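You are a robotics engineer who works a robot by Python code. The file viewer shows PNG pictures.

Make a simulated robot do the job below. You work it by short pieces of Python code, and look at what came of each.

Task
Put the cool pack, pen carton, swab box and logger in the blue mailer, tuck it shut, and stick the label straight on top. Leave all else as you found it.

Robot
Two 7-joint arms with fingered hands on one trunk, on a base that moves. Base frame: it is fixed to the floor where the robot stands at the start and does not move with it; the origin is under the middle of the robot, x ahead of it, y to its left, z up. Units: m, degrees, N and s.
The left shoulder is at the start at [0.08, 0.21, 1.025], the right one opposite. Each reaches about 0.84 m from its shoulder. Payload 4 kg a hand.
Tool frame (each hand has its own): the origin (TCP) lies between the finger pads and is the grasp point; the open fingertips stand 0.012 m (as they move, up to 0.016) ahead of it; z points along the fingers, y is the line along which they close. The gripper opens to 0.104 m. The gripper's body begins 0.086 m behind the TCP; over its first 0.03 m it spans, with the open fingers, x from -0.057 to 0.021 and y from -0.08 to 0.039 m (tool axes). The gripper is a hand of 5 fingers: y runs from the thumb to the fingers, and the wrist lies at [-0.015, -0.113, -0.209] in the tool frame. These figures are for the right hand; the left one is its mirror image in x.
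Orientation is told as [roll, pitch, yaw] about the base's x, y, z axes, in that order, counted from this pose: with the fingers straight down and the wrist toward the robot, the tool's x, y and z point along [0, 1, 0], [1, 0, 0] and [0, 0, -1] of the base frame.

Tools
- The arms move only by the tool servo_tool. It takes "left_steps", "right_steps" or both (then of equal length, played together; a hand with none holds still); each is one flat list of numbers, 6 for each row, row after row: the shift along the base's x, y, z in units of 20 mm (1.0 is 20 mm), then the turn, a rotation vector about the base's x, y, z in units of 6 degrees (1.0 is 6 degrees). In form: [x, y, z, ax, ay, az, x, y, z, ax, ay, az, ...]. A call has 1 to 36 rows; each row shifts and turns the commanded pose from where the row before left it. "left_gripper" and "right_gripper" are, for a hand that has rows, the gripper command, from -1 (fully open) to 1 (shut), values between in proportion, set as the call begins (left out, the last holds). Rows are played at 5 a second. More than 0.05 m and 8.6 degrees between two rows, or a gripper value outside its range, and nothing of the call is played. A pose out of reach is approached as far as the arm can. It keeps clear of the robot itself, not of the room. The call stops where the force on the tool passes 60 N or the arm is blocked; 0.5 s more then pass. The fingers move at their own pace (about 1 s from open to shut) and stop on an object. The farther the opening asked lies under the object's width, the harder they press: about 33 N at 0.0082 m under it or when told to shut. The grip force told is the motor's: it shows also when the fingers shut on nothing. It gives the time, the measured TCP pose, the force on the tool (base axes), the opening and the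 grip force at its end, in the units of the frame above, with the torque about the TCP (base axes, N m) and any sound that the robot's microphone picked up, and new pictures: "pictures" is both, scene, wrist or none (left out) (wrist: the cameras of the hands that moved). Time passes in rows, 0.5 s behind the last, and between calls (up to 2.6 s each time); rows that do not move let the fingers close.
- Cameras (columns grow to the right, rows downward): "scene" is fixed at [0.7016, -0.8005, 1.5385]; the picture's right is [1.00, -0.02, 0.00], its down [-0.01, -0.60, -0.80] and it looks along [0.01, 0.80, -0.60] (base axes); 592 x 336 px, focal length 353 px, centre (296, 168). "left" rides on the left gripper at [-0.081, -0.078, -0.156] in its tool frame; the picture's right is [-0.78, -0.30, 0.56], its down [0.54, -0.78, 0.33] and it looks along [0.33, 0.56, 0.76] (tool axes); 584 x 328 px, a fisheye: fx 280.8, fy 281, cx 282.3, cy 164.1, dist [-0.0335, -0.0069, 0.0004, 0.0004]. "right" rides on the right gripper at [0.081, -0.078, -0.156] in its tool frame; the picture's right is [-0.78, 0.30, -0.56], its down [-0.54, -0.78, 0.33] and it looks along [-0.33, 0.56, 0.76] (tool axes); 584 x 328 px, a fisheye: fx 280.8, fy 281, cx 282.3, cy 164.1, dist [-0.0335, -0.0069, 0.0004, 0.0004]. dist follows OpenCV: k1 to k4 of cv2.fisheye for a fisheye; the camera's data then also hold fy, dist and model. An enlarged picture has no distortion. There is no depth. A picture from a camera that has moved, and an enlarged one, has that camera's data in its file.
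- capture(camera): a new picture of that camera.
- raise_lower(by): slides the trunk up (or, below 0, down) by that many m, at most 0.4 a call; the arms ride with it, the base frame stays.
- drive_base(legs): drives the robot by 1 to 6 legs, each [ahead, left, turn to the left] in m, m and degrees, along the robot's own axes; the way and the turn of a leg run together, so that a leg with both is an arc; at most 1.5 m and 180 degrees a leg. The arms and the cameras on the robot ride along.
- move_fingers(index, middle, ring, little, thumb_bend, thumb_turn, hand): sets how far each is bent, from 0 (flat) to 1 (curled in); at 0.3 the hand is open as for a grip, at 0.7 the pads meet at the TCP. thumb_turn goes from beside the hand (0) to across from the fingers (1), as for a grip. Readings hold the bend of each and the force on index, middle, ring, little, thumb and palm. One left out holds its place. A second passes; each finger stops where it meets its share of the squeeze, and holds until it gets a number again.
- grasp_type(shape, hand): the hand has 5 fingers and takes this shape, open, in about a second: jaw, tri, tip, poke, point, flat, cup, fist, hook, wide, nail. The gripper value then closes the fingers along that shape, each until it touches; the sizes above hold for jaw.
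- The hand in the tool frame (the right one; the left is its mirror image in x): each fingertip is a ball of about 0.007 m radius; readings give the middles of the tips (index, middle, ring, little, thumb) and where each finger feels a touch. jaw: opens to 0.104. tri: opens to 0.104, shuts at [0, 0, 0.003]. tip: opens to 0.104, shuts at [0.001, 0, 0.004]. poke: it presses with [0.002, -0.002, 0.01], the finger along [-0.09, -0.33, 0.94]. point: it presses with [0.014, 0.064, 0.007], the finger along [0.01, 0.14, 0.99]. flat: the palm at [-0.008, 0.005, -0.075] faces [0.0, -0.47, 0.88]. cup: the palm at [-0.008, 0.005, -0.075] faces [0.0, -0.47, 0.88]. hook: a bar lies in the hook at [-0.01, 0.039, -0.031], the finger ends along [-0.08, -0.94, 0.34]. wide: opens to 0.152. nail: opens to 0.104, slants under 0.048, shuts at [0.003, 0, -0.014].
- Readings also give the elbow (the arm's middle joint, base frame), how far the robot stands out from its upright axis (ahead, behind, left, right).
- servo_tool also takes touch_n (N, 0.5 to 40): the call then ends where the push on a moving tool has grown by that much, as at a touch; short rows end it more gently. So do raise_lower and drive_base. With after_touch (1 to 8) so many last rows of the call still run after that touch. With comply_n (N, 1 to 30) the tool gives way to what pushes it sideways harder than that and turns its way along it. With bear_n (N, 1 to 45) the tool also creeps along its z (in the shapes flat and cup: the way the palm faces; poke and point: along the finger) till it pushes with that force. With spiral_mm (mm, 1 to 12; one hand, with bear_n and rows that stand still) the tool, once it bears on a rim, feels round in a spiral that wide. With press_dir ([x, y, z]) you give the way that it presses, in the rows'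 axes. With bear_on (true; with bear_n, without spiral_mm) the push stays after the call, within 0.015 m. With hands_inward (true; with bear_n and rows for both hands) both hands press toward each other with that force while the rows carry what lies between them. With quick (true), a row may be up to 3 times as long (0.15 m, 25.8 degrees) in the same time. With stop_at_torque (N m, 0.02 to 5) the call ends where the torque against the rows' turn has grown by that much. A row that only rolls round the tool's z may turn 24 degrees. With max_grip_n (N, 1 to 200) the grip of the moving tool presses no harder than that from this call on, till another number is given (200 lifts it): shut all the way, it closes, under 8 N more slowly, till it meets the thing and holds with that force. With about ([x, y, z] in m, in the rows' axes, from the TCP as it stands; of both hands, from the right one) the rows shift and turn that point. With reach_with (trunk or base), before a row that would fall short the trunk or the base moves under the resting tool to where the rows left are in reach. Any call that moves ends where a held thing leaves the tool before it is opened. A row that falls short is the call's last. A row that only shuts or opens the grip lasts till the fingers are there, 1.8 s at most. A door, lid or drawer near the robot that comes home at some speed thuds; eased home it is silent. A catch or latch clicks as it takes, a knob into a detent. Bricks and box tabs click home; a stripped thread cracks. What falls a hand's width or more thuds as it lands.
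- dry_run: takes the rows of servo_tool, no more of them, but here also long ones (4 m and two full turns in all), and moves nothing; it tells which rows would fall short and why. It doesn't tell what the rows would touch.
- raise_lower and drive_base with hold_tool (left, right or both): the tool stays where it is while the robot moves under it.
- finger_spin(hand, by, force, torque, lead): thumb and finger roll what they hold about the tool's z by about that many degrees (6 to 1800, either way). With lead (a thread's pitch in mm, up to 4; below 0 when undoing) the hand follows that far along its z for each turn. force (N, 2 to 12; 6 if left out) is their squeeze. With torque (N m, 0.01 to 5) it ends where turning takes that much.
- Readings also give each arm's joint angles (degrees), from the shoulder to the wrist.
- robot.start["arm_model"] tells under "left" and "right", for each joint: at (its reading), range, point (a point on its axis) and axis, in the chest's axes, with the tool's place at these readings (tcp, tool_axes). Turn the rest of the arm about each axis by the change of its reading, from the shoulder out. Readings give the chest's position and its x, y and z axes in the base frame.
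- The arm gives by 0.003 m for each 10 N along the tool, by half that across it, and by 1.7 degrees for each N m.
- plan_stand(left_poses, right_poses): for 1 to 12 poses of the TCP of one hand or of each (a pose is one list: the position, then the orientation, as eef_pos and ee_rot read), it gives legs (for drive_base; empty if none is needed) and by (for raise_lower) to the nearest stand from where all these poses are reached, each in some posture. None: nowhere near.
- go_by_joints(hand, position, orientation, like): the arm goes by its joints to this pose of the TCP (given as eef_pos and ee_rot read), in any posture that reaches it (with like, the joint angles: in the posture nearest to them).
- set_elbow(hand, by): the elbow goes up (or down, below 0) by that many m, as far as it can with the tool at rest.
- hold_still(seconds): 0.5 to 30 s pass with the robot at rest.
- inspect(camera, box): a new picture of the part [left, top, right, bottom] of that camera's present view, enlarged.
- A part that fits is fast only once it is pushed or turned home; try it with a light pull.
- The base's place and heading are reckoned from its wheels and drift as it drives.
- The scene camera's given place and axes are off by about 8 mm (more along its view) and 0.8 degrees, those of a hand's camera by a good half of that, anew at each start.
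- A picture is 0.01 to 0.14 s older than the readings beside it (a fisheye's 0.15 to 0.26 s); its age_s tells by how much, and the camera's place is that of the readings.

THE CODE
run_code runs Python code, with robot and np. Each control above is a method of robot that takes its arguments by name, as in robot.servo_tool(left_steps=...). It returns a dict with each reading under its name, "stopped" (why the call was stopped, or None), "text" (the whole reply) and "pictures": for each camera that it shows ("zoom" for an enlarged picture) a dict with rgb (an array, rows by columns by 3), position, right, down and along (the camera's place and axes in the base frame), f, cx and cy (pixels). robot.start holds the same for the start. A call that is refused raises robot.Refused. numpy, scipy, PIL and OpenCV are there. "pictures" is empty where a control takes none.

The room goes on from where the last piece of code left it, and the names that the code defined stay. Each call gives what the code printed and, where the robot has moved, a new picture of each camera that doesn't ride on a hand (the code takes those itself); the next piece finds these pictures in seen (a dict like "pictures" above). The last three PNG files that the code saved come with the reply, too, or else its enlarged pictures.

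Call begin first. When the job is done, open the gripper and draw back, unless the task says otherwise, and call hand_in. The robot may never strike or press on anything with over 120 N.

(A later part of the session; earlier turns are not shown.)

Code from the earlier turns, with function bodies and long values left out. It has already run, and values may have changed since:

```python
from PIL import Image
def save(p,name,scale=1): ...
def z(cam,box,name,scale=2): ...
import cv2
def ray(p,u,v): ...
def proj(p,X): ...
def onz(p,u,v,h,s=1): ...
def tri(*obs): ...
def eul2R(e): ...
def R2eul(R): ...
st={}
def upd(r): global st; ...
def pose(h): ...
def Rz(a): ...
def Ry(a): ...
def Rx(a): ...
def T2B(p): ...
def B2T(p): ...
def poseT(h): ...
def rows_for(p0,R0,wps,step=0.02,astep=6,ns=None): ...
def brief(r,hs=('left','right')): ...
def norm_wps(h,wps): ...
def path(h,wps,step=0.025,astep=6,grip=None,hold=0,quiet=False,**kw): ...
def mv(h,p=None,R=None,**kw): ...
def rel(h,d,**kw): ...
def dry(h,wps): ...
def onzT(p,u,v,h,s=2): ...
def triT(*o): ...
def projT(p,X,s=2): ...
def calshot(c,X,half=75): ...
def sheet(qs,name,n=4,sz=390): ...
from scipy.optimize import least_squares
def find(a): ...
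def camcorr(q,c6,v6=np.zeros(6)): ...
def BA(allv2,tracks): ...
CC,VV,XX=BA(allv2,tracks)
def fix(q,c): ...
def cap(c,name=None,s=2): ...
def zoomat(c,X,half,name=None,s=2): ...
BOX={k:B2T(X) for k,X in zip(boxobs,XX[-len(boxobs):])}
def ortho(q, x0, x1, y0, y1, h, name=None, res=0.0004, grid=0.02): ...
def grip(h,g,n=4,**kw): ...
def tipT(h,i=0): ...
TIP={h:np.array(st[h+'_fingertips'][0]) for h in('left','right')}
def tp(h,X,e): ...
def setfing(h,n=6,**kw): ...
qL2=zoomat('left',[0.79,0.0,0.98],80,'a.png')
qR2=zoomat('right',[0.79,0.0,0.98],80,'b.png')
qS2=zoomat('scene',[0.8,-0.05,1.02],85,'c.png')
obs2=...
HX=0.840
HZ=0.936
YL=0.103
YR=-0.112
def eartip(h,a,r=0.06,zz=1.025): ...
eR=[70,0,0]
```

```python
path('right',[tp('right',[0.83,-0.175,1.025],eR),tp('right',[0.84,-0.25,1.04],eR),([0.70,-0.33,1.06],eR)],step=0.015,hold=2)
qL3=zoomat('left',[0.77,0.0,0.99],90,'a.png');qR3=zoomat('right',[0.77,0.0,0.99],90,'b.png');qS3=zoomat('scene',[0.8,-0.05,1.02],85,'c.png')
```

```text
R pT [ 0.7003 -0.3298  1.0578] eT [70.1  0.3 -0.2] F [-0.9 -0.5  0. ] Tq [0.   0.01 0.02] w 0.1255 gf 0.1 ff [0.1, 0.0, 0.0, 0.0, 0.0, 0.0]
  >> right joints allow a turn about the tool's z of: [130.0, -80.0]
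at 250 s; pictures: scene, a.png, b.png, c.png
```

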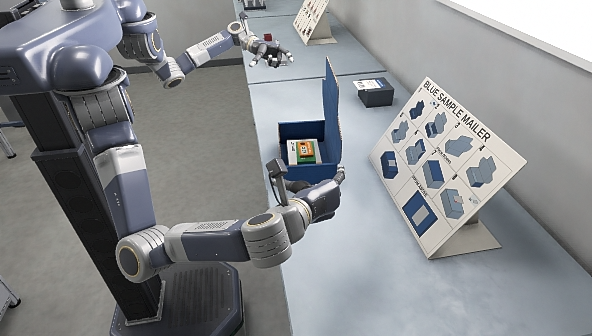

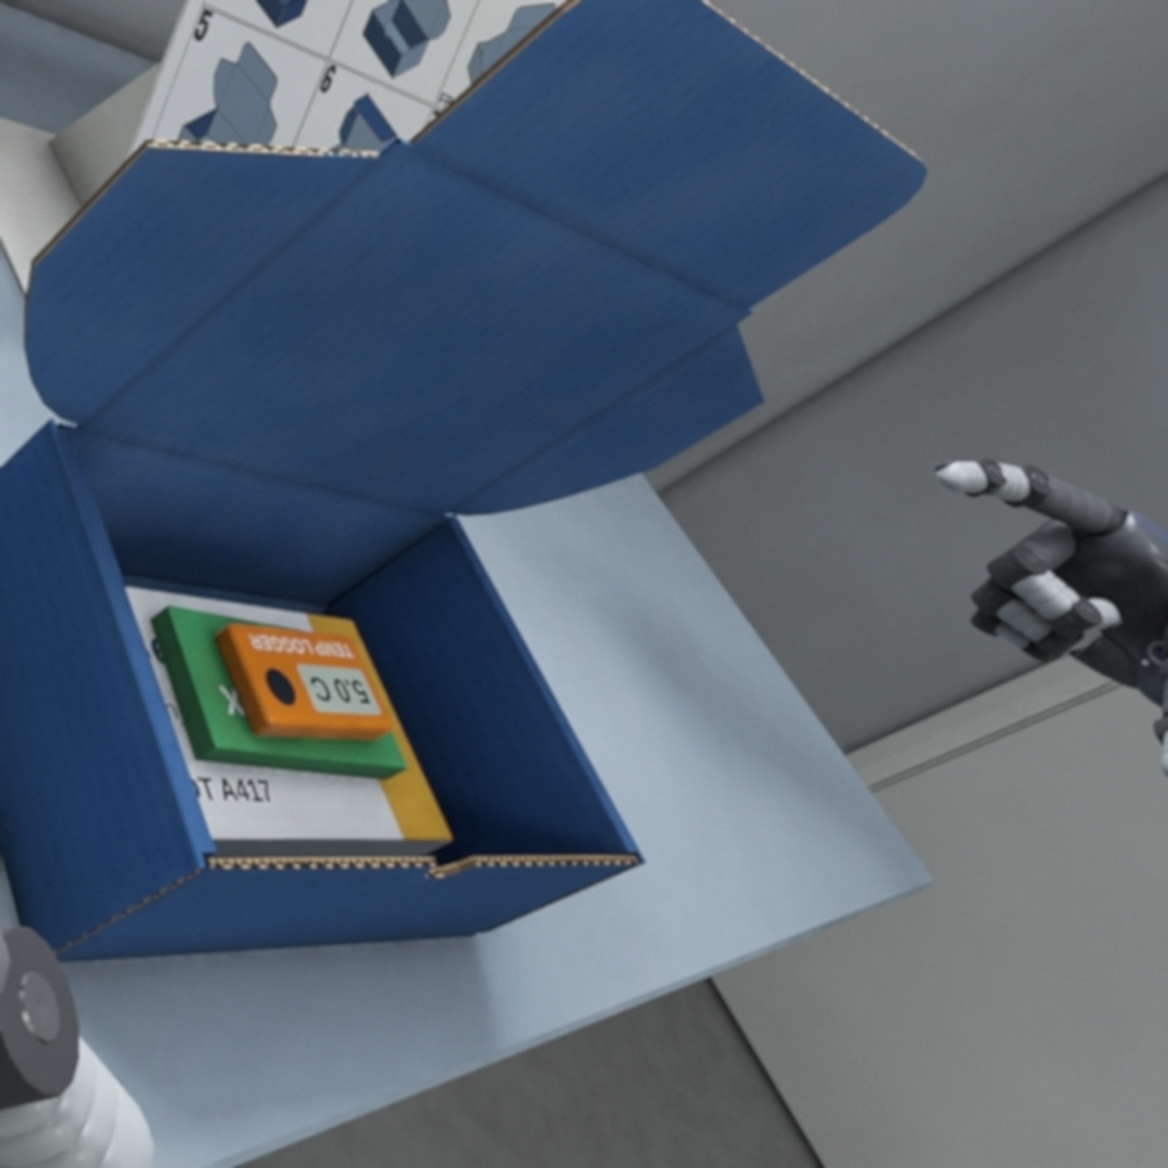

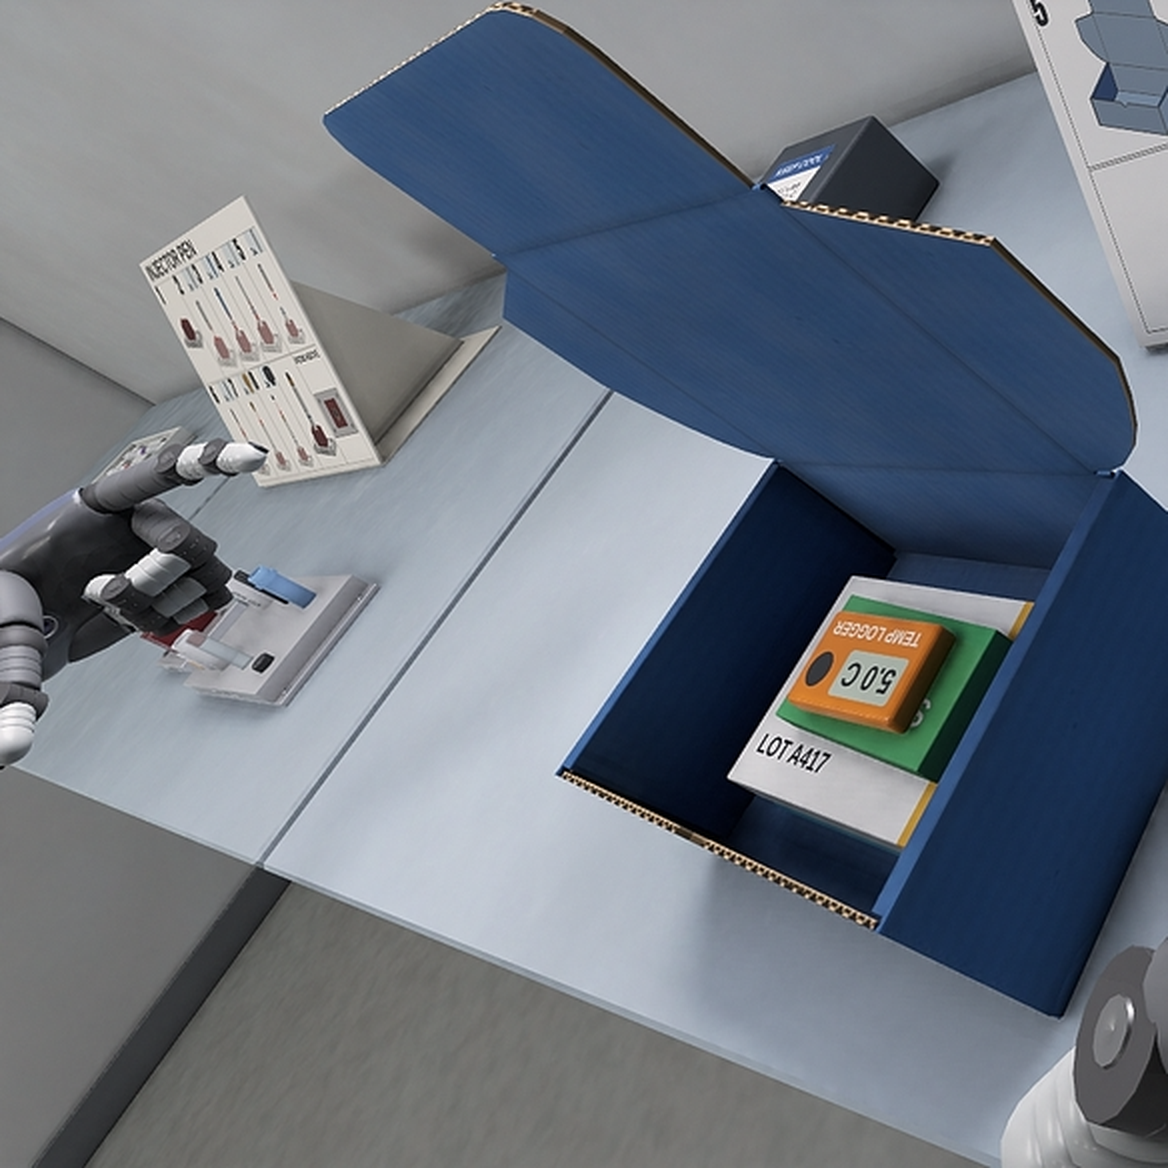

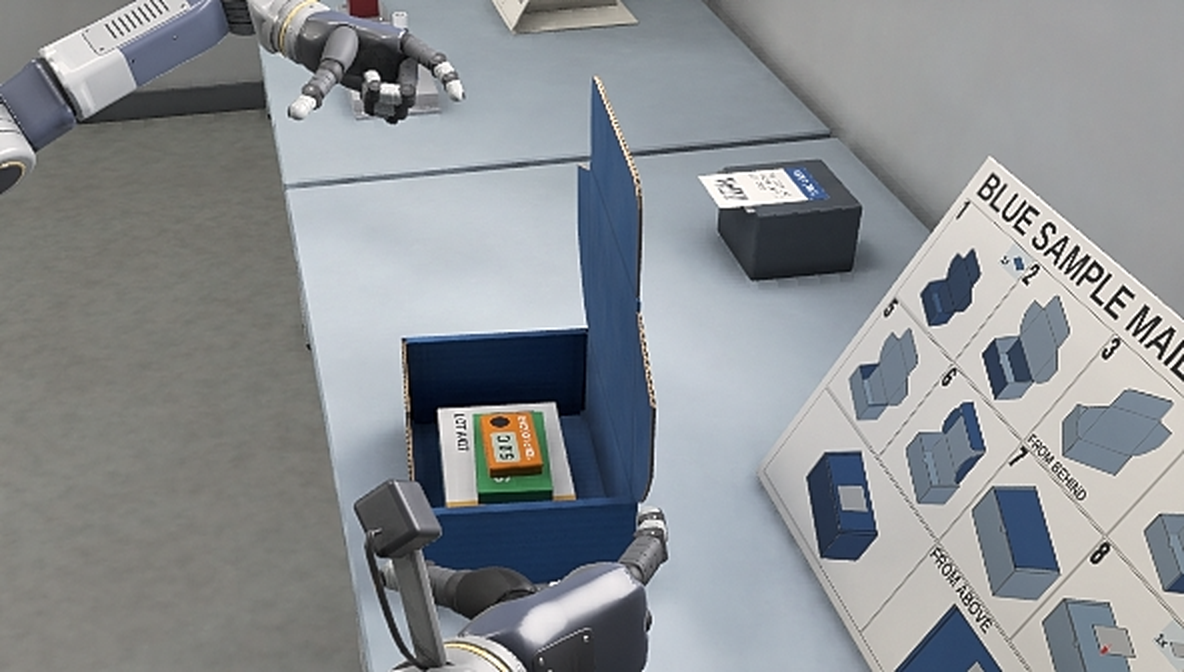

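```python
# scene camera: absorb the odometry drift using the last good triangulation
Xs=[];Us=[]
for k,v in obs2.items():
    if v[2]: Xs.append(triT((qL2,*v[0],2),(qR2,*v[1],2))[0]);Us.append(v[2])
Xs+= [tipT('left'),tipT('left',4)];Us+=[(456,92),(299,108)]
def rs(d):
    q=dict(qS2);P,R=camcorr(q,d);q['position']=P;q['right'],q['down'],q['along']=R.T
    return np.r_[(projT(q,np.array(Xs))-np.array(Us)).ravel(),d/np.array([.006]*3+[.004]*3)]
s_=least_squares(rs,np.zeros(6));print(s_.x,np.abs(s_.fun).mean())
CC[2,:3]+=s_.x[:3];CC[2,3:]+=s_.x[3:]
for q in (qS2,qS3):
    P,R=camcorr(q,s_.x);q['position']=P;q['right'],q['down'],q['along']=R.T
M=dict(x=0.840,y=-0.0046,yaw=0.2,lid=90.,eL=0.,eR=0.,tk=0.)
LL=0.1525;EY=0.1075;TL=0.075
def b2t(m,p): return Rz(m['yaw'])@np.array(p,float)+np.array([m['x'],m['y'],0])
def lidpt(m,s,y,n=0.):
    # s along the lid from its hinge, n toward the inner face; lid=90 upright, 0 shut
    a=np.radians(m['lid']);u=np.array([-np.cos(a),0,np.sin(a)]);w=np.array([-np.sin(a),0,-np.cos(a)])
    return b2t(m,np.array([0,y,HZ])+s*u+n*w)
def earpt(m,sg,s,d,n=0.,ang=None):
    e=np.radians((m['eL'] if sg>0 else m['eR']) if ang is None else ang)
    return lidpt(m,s,sg*(EY+d*np.cos(e)-n*np.sin(e)),d*np.sin(e)+n*np.cos(e))
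def tuckpt(m,t,y,n=0.,ang=None):
    e=np.radians(m['tk'] if ang is None else ang); return lidpt(m,LL+t*np.cos(e)-n*np.sin(e),y,t*np.sin(e)+n*np.cos(e))
def mp(m,k):
    sg=1 if k in('FLtop','FLbot','BLtop','BLbot','lidTL','earLtip','earLtip2','tkL') else -1
    if k in('FLtop','FRtop'): return b2t(m,[-0.159,sg*.123,.9345])
    if k in('FLbot','FRbot'): return b2t(m,[-0.158,sg*.123,.853])
    if k in('BLtop','BRtop'): return b2t(m,[0.001,sg*.1225,.9345])
    if k in('BLbot','BRbot'): return b2t(m,[0.001,sg*.1225,.853])
    if k in('lidTL','lidTR'): return lidpt(m,LL,sg*.1105)
    if k in('earLtip','earRtip'): return earpt(m,sg,.119,.077)
    if k in('earLtip2','earRtip2'): return earpt(m,sg,.065,.077)
    if k in('tkL','tkR'): return tuckpt(m,TL,sg*.085)
def fit(obs,free=('x','y','yaw','lid','eL','eR','tk')):
    def r(x):
        m=dict(M);m.update(zip(free,x));out=[]
        for q,d in obs:
            for k,uv in d.items():
                o,dd=ray(q,(uv[0]+.5)/2-.5,(uv[1]+.5)/2-.5);X=T2B(mp(m,k))-o;out+=list((X-dd*(X@dd))*1000)
        return np.r_[out,[(x[i]-M[k])*(10 if k in'xy' else .003) for i,k in enumerate(free)]]
    s=least_squares(r,[M[k] for k in free],x_scale=[.001 if k in 'xy' else .5 for k in free]);M.update(zip(free,s.x))
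    print({k:round(float(v),4 if k in'xy' else 1) for k,v in M.items()},'rms mm',np.sqrt(np.mean(s.fun**2)*1.5).round(2))
def edges(m):
    E=[[mp(m,k) for k in('BLtop','FLtop','FRtop','BRtop')],[mp(m,k) for k in('FLtop','FLbot','FRbot','FRtop')],[mp(m,k) for k in('FRbot','BRbot','BRtop')],[mp(m,k) for k in('FLbot','BLbot','BLtop')]]
    E.append([lidpt(m,0,EY),lidpt(m,LL,EY),lidpt(m,LL,-EY),lidpt(m,0,-EY)])
    for sg in(1,-1): E.append([earpt(m,sg,s,d) for s,d in[(0.002,0),(0.008,.025),(0.03,.055),(.065,.077),(.119,.077),(.145,0.002)]])
    E.append([tuckpt(m,t,y) for t,y in[(0,.107),(TL-.015,.1),(TL,.085),(TL,-.085),(TL-.015,-.1),(0,-.107)]])
    return E
def overlay(q,name,s=2,pts=()):
    im=cv2.resize(q['rgb'],None,fx=s,fy=s,interpolation=cv2.INTER_CUBIC)
    for e in edges(M):
        P=np.concatenate([np.linspace(a,b,8) for a,b in zip(e[:-1],e[1:])]);cv2.polylines(im,[np.round(projT(q,P,s)).astype(np.int32)],False,(255,60,60),1,cv2.LINE_AA)
    for p in pts: cv2.circle(im,tuple(int(x) for x in projT(q,p,s)[0]),4,(0,255,0),1)
    Image.fromarray(im).save(name)
fit([(qL3,dict(FLtop=(205,867),FRtop=(645,861),BLtop=(54,421),BRtop=(453,514),lidTL=(400,142),lidTR=(752,313),earLtip=(148,146),earLtip2=(34,264),earRtip=(764,400))),
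     (qR3,dict(FLtop=(556,773),FRtop=(880,932),FRbot=(1061,1016),BRtop=(1122,470),lidTR=(761,186),lidTL=(493,257),earLtip=(503,319),earRtip=(992,241),earRtip2=(1118,360)))])
overlay(qR3,'a.png');overlay(qS3,'b.png')
```

```text
[ 0.0045  0.0046  0.0025 -0.0028 -0.0038  0.0072] 1.0959154010672447
{'x': 0.8266, 'y': -0.0097, 'yaw': -5.8, 'lid': 87.9, 'eL': 0.9, 'eR': 1.1, 'tk': 0.0} rms mm 0.91
at 250 s; pictures: a.png, b.png
```

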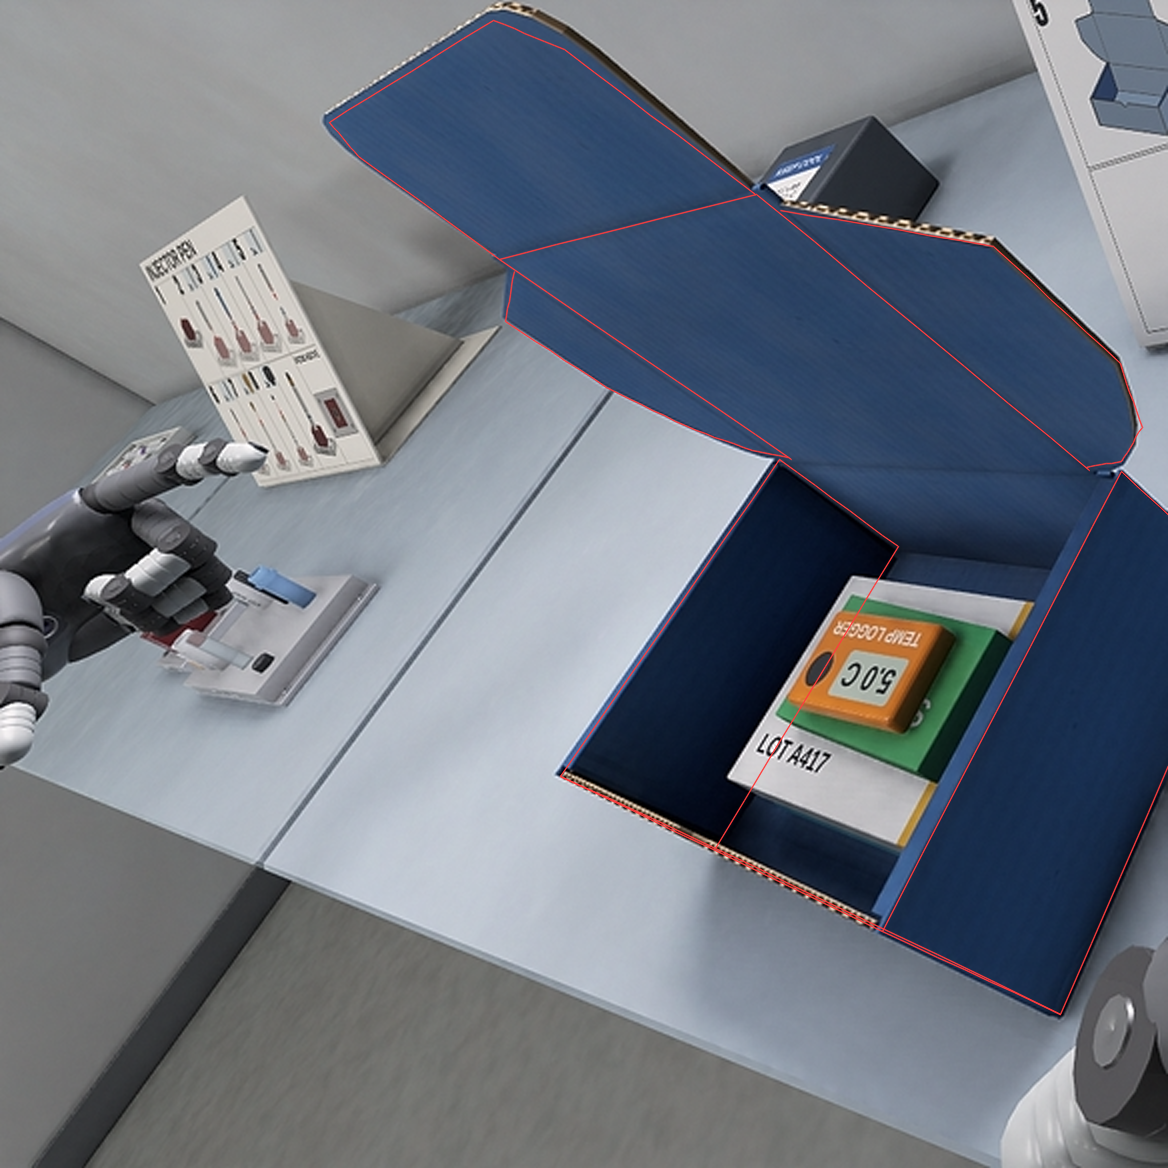

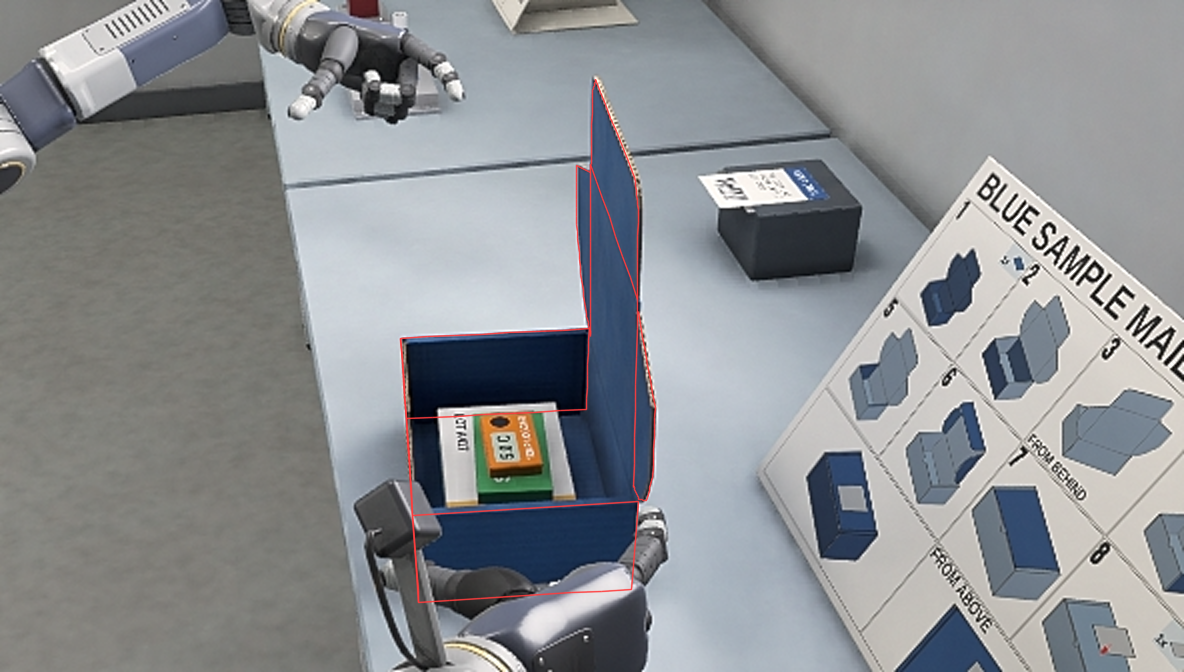

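```python
TL=0.078
setfing('left',thumb_bend=1,thumb_turn=0.7)
eS=[-70,0,25]
print(lidpt(M,0.085,-0.09,0.009))
wp=[tp('left',[0.74,0.15,1.05],eS),tp('left',[0.77,-0.06,1.03],eS),tp('left',lidpt(M,0.085,-0.088,0.022),eS)]
dry('left',wp)
path('left',wp,hold=2);print(B2T(st['left_elbow']))
overlay(zoomat('right',[0.77,-0.03,1.0],90),'a.png');zoomat('scene',[0.76,-0.05,1.02],85,'b.png');
```

```text
left [[-0.0144, 0.0618, -0.0002], [0.0099, -0.0069, -0.0568], [0.025, -0.0105, -0.0621], [0.0371, -0.0101, -0.0666], [-0.0215, 0.0302, -0.0238]] [0.29, 1.0, 1.0, 1.0, 1.0, 0.83]
[ 0.8055 -0.0981  1.0206]
every row is in reach
left fingertips at the last pose, as now bent (base frame): [[0.798, 0.028, 1.021], [0.707, 0.041, 1.018], [0.699, 0.048, 1.006], [0.694, 0.055, 0.996], [0.762, 0.028, 1.037]]
L pT [ 0.7341 -0.1169  1.0113] eT [-70.   -0.1  25.2] F [ 0.4 -0.6  0.2] Tq [ 0.03 -0.03  0.01] w 0.0255 gf 0.1 ff [0.1, 0.0, 0.0, 0.1, 0.0, 0.1]
  >> left joints allow a turn about the tool's z of: [30.0, -70.0]
[0.2765 0.075  0.9422]
at 260 s; pictures: scene, a.png, b.png
```

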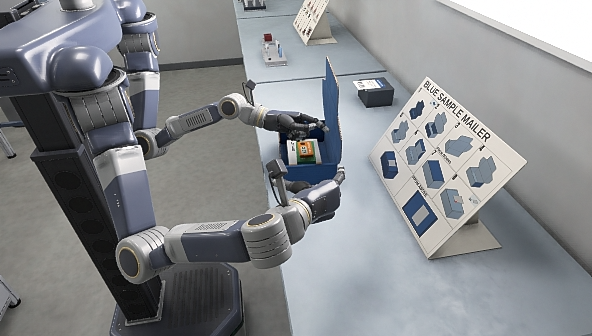

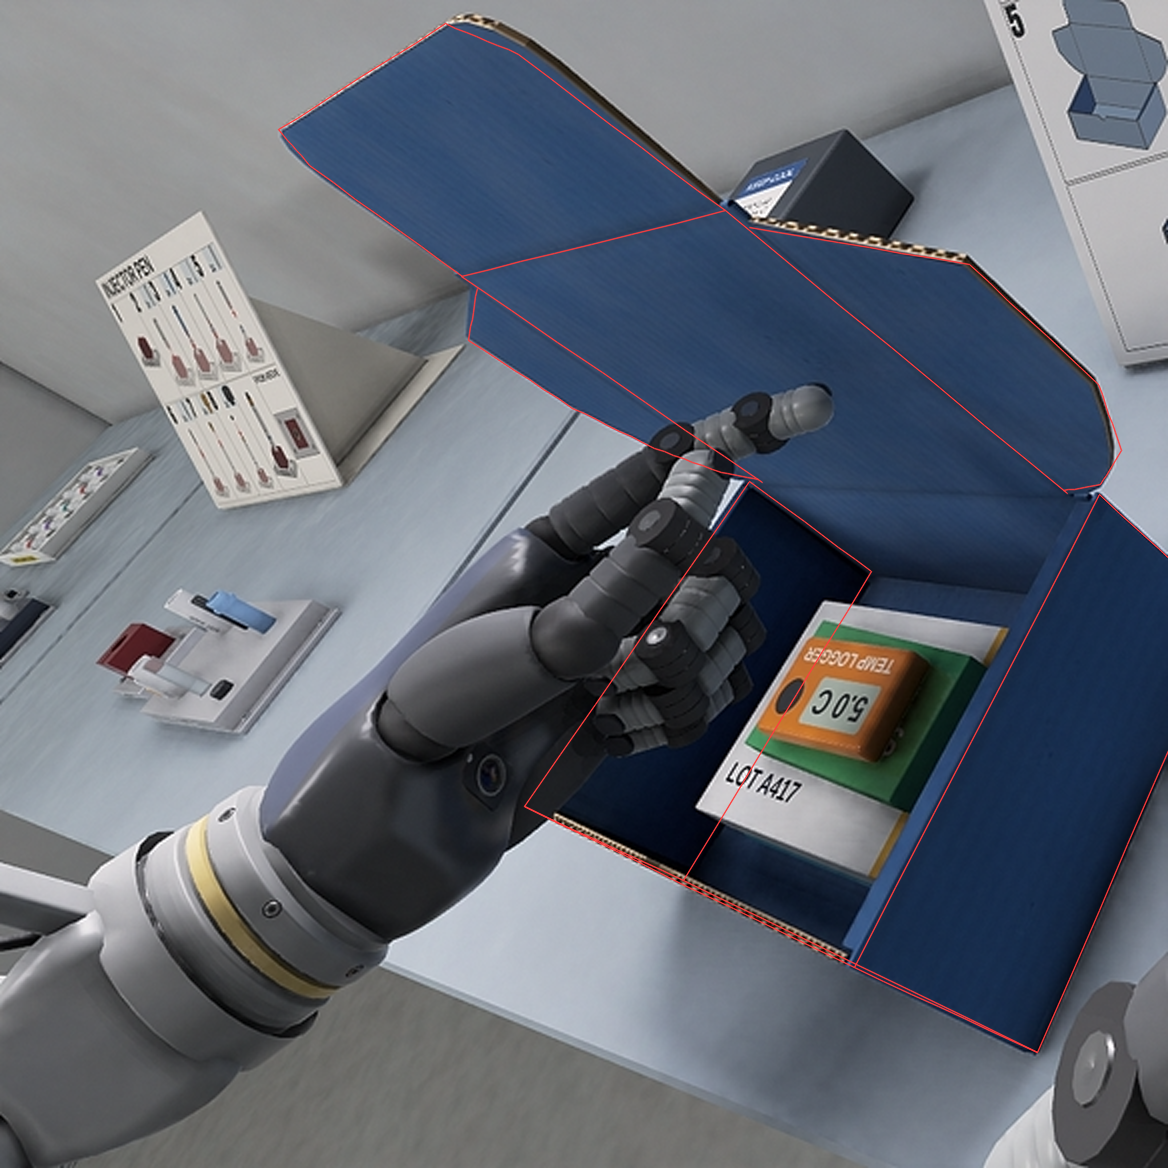

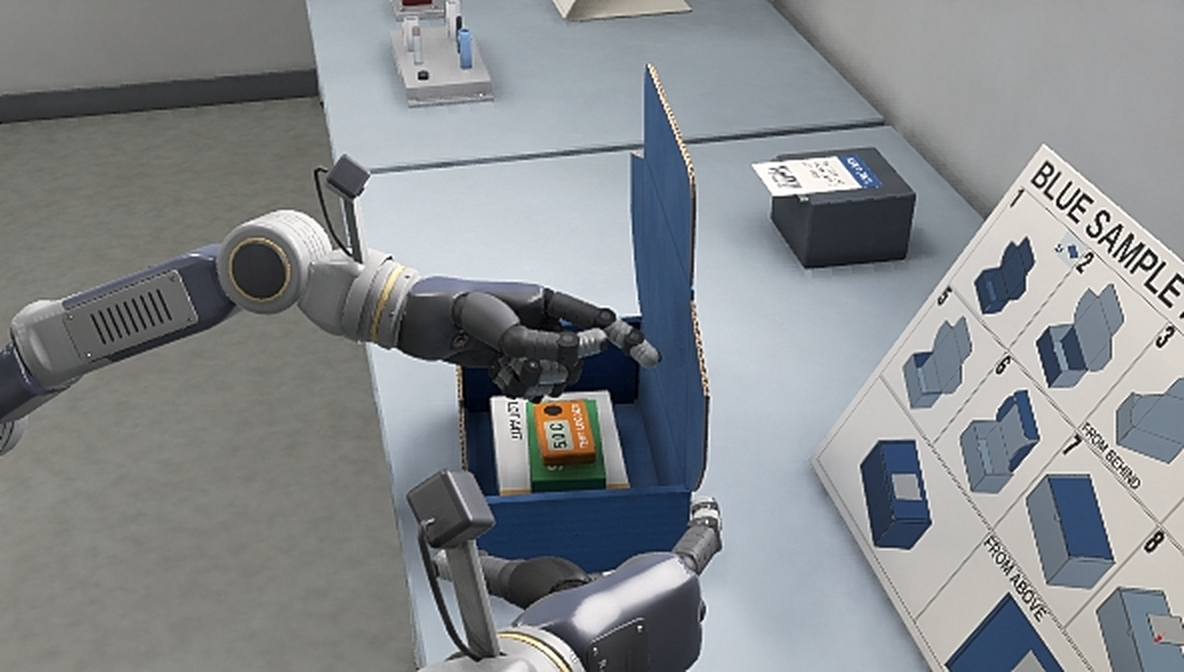

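```python
path('left',[tp('left',[0.8315,-0.095,1.02],eS)],step=0.003,hold=3)
print(tipT('left'))
qR=zoomat('right',[0.77,-0.03,1.0],90,'a.png');qS=zoomat('scene',[0.76,-0.05,1.02],85,'b.png');
```

```text
L pT [ 0.7737 -0.1179  1.0045] eT [-69.8  -0.2  24.7] F [-1.1  0.4  1. ] Tq [ 0.01 -0.01 -0.01] w 0.0246 gf 0.3 ff [1.1, 0.0, 0.1, 0.0, 0.1, 0.0]
  >> left joints allow a turn about the tool's z of: [20.0, -60.0]
[ 0.8313 -0.0968  1.0179]
at 263 s; pictures: scene, a.png, b.png
```

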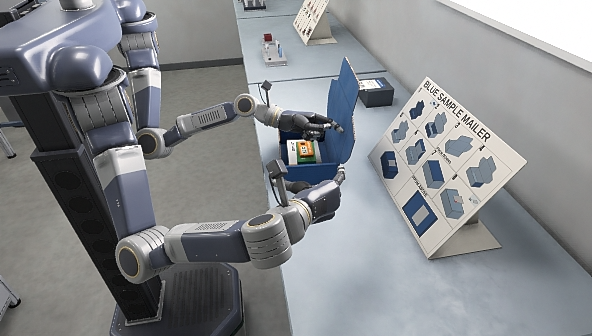

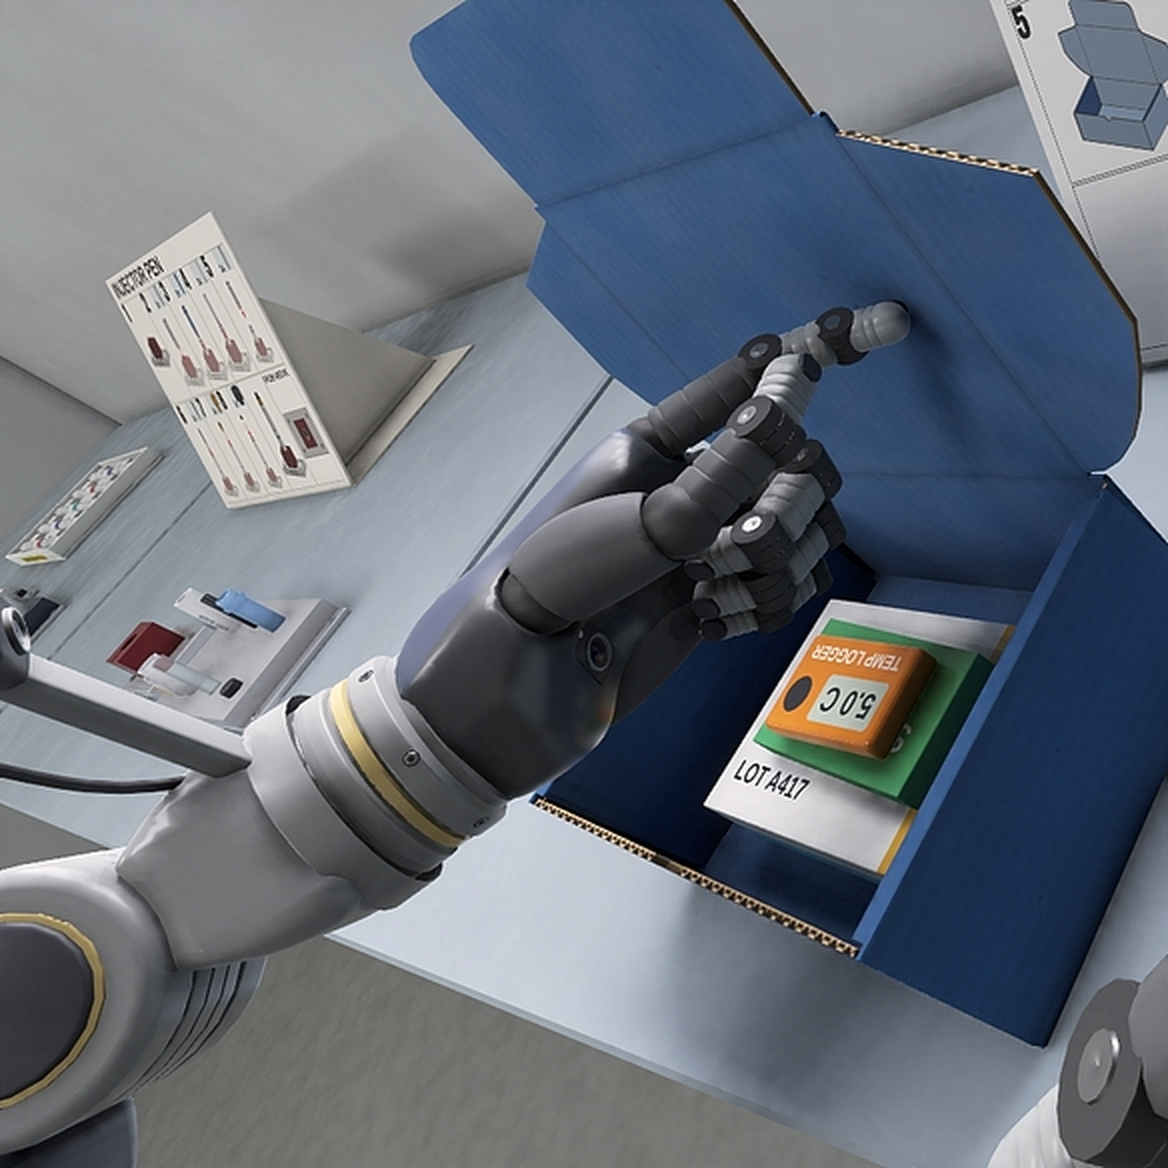

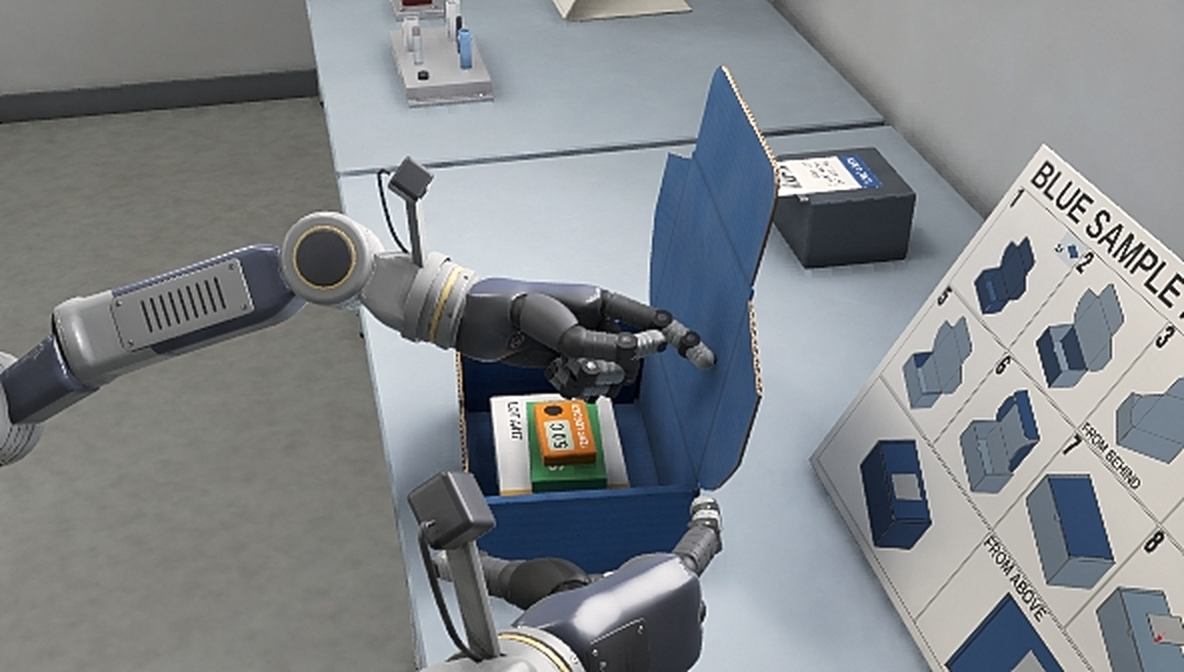

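```python
m=dict(M);m['lid']=92
path('left',[tp('left',lidpt(m,0.085,-0.088,0.0085),eS)],step=0.004,hold=2)
M['lid']=92
def eR_(): return Rz(M['yaw'])@eul2R(eR)
def ept(sg,a,d=0.062,s=0.085,n=-0.009): return earpt(M,sg,s,d,n,ang=a)
path('right',[tp('right',ept(-1,-10,0.14),eR_()),tp('right',ept(-1,-12),eR_())],step=0.015,hold=1)
overlay(zoomat('scene',[0.76,-0.05,1.02],85),'a.png')
a0=-12
for a in [12,25,40]:
    r=path('right',[tp('right',ept(-1,x),eR_()) for x in np.linspace(a0,a,6)[1:]],hold=3);brief(None,['left']);a0=a
M['eR']=40
overlay(zoomat('scene',[0.76,-0.05,1.02],85),'b.png');cap('right','c.png');
```

```text
L pT [ 0.7564 -0.117   1.0079] eT [-69.8   0.   25.2] F [-1.   0.3  0. ] Tq [-0.03 -0.01  0.  ] w 0.0254 gf 0.2 ff [0.0, 0.0, 0.1, 0.0, 0.1, 0.0]
  >> left joints allow a turn about the tool's z of: [20.0, -60.0]
R pT [ 0.773  -0.1736  1.009 ] eT [70.2  0.  -6. ] F [-0.1 -1.3  0.2] Tq [0.   0.02 0.01] w 0.1262 gf 0.2 ff [0.7, 0.1, 0.1, 0.0, 0.0, 0.0]
  >> right joints allow a turn about the tool's z of: [150.0, -110.0]
R pT [ 0.7448 -0.1768  1.0072] eT [70.2  0.  -6. ] F [ 0.5 -0.4 -0.2] Tq [ 0.03  0.04 -0.01] w 0.127 gf 0.4 ff [1.2, 0.1, 0.1, 0.0, 0.0, 0.0]
  >> right joints allow a turn about the tool's z of: [160.0, -120.0]
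L pT [ 0.7562 -0.117   1.0079] eT [-69.8  -0.1  25.2] F [-0.5  0.1  0.5] Tq [ 0.01 -0.    0.03] w 0.0251 gf 0.3 ff [0.8, 0.0, 0.0, 0.1, 0.0, 0.0]
R pT [ 0.7319 -0.1745  1.0081] eT [69.8 -0.2 -5.7] F [ 1.4 -1.1 -1. ] Tq [ 0.01  0.03 -0.05] w 0.1286 gf 1.3 ff [2.0, 0.0, 0.1, 0.0, 0.0, 0.0]
  >> right joints allow a turn about the tool's z of: [180.0, -120.0]
L pT [ 0.7561 -0.117   1.0079] eT [-69.8  -0.1  25.3] F [-0.8  0.   0. ] Tq [ 0.03 -0.03  0.04] w 0.0246 gf 0.5 ff [1.8, 0.0, 0.0, 0.1, 0.0, 0.0]
R pT [ 0.7193 -0.1637  1.0086] eT [69.8 -0.1 -5.9] F [ 3.2 -1.2  0. ] Tq [ 0.06  0.04 -0.08] w 0.1301 gf 1.8 ff [2.6, 0.0, 0.0, 0.1, 0.1, 0.0]
  >> right joints allow a turn about the tool's z of: [180.0, -160.0]
L pT [ 0.7561 -0.1166  1.008 ] eT [-69.9  -0.1  25.4] F [-3.3  1.1  0.8] Tq [ 0.01 -0.05  0.05] w 0.0246 gf 1.5 ff [2.3, 0.0, 0.0, 0.1, 0.0, 0.0]
at 274 s; pictures: scene, a.png, b.png, c.png
```

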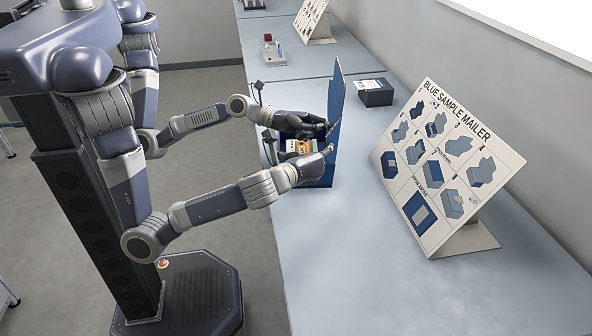

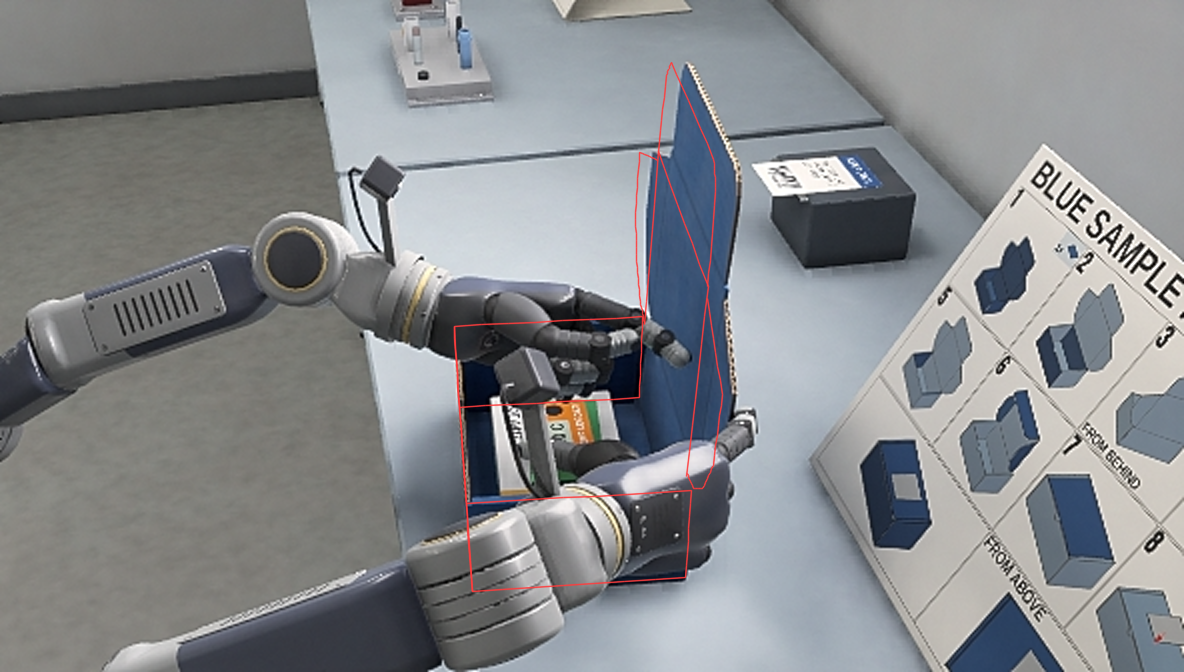

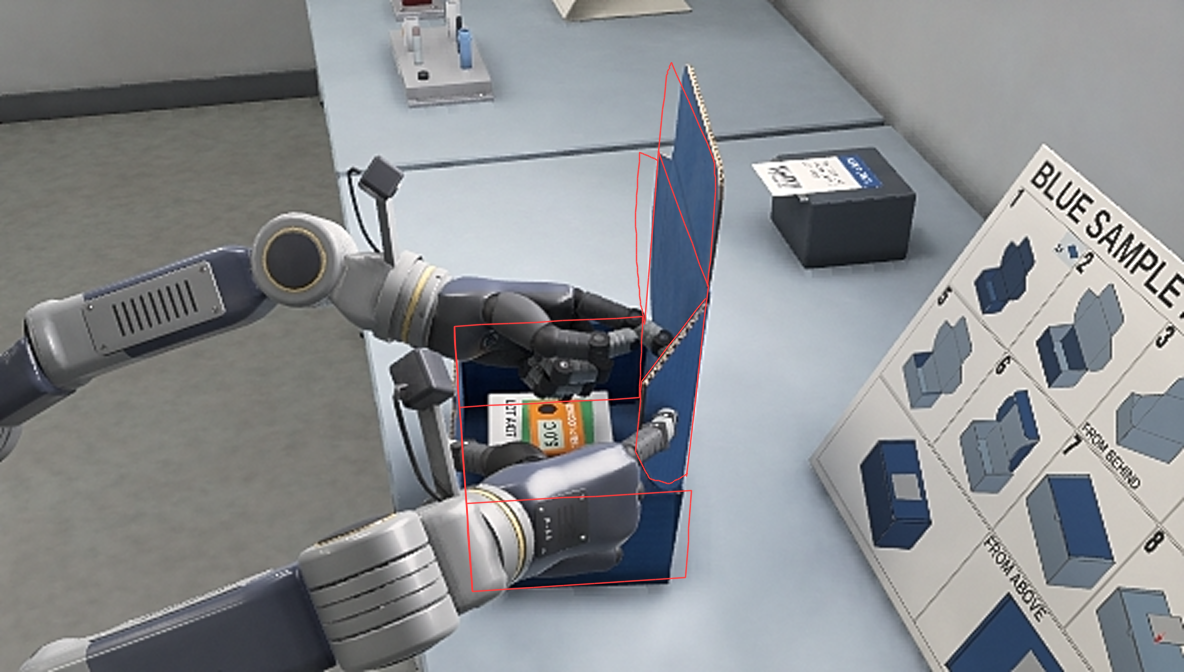

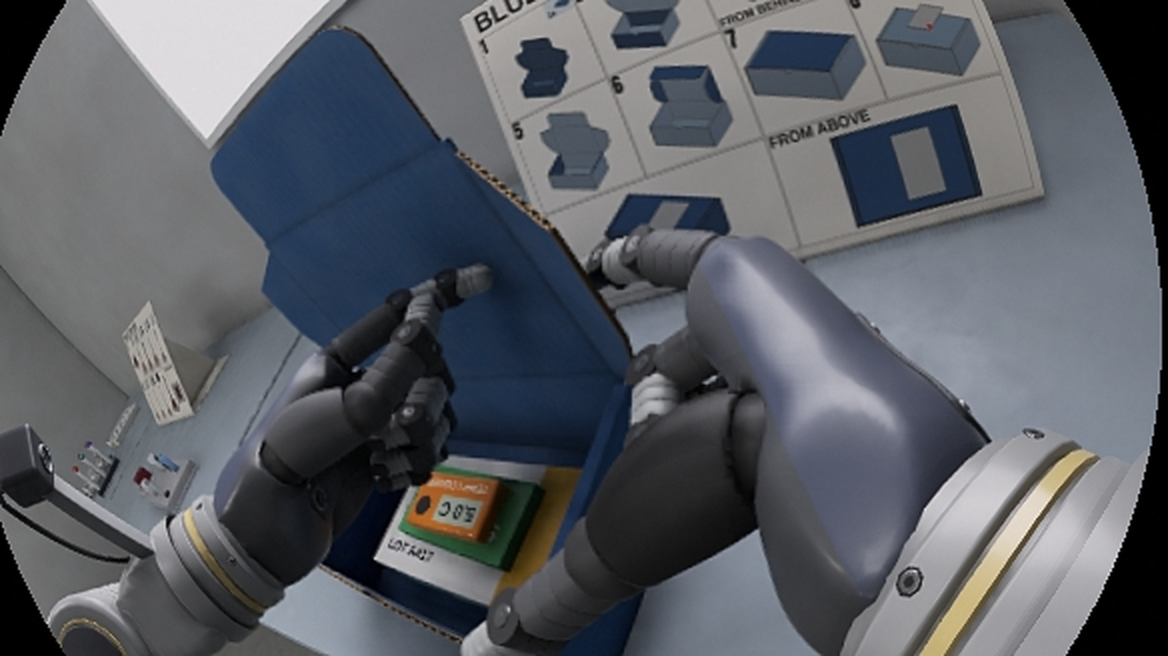

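```python
M['yaw']=-8;M['x']=0.823;M['y']=-0.009;M['lid']=96
R_e=poseT('right')[1]
print(tipT('right'),ept(-1,38))
a0=38
for a in [50,62]:
    r=path('right',[tp('right',ept(-1,x),R_e) for x in np.linspace(a0,a,5)[1:]],hold=3);brief(None,['left']);a0=a
M['eR']=62
overlay(zoomat('scene',[0.76,-0.05,1.02],85),'b.png');overlay(cap('right'),'c.png');overlay(cap('left'),'a.png')
```

```text
[ 0.7869 -0.1672  1.022 ] [ 0.7787 -0.1663  1.0238]
R pT [ 0.7062 -0.1574  1.0105] eT [69.8  0.  -5.9] F [ 2.  -1.2  0. ] Tq [ 0.04  0.06 -0.06] w 0.1297 gf 1.1 ff [2.2, 0.0, 0.0, 0.1, 0.0, 0.0]
  >> right joints allow a turn about the tool's z of: [180.0, -170.0]
L pT [ 0.7561 -0.1169  1.008 ] eT [-69.8  -0.2  25.3] F [-1.1  0.4 -0.3] Tq [ 0.01 -0.02  0.08] w 0.0245 gf 0.7 ff [1.8, 0.0, 0.0, 0.0, 0.0, 0.0]
R pT [ 0.6996 -0.1448  1.0127] eT [69.9  0.1 -5.9] F [ 1.2 -2.1  1. ] Tq [ 0.    0.   -0.14] w 0.129 gf 1.0 ff [1.9, 0.0, 0.1, 0.0, 0.0, 0.0]
  >> right joints allow a turn about the tool's z of: [180.0, -170.0]
L pT [ 0.7561 -0.1168  1.0079] eT [-69.8  -0.2  25.3] F [-0.9  0.6 -0.2] Tq [-0.02 -0.02  0.03] w 0.0245 gf 0.9 ff [1.7, 0.0, 0.0, 0.0, 0.0, 0.0]
at 277 s; pictures: scene, b.png, c.png, a.png
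```

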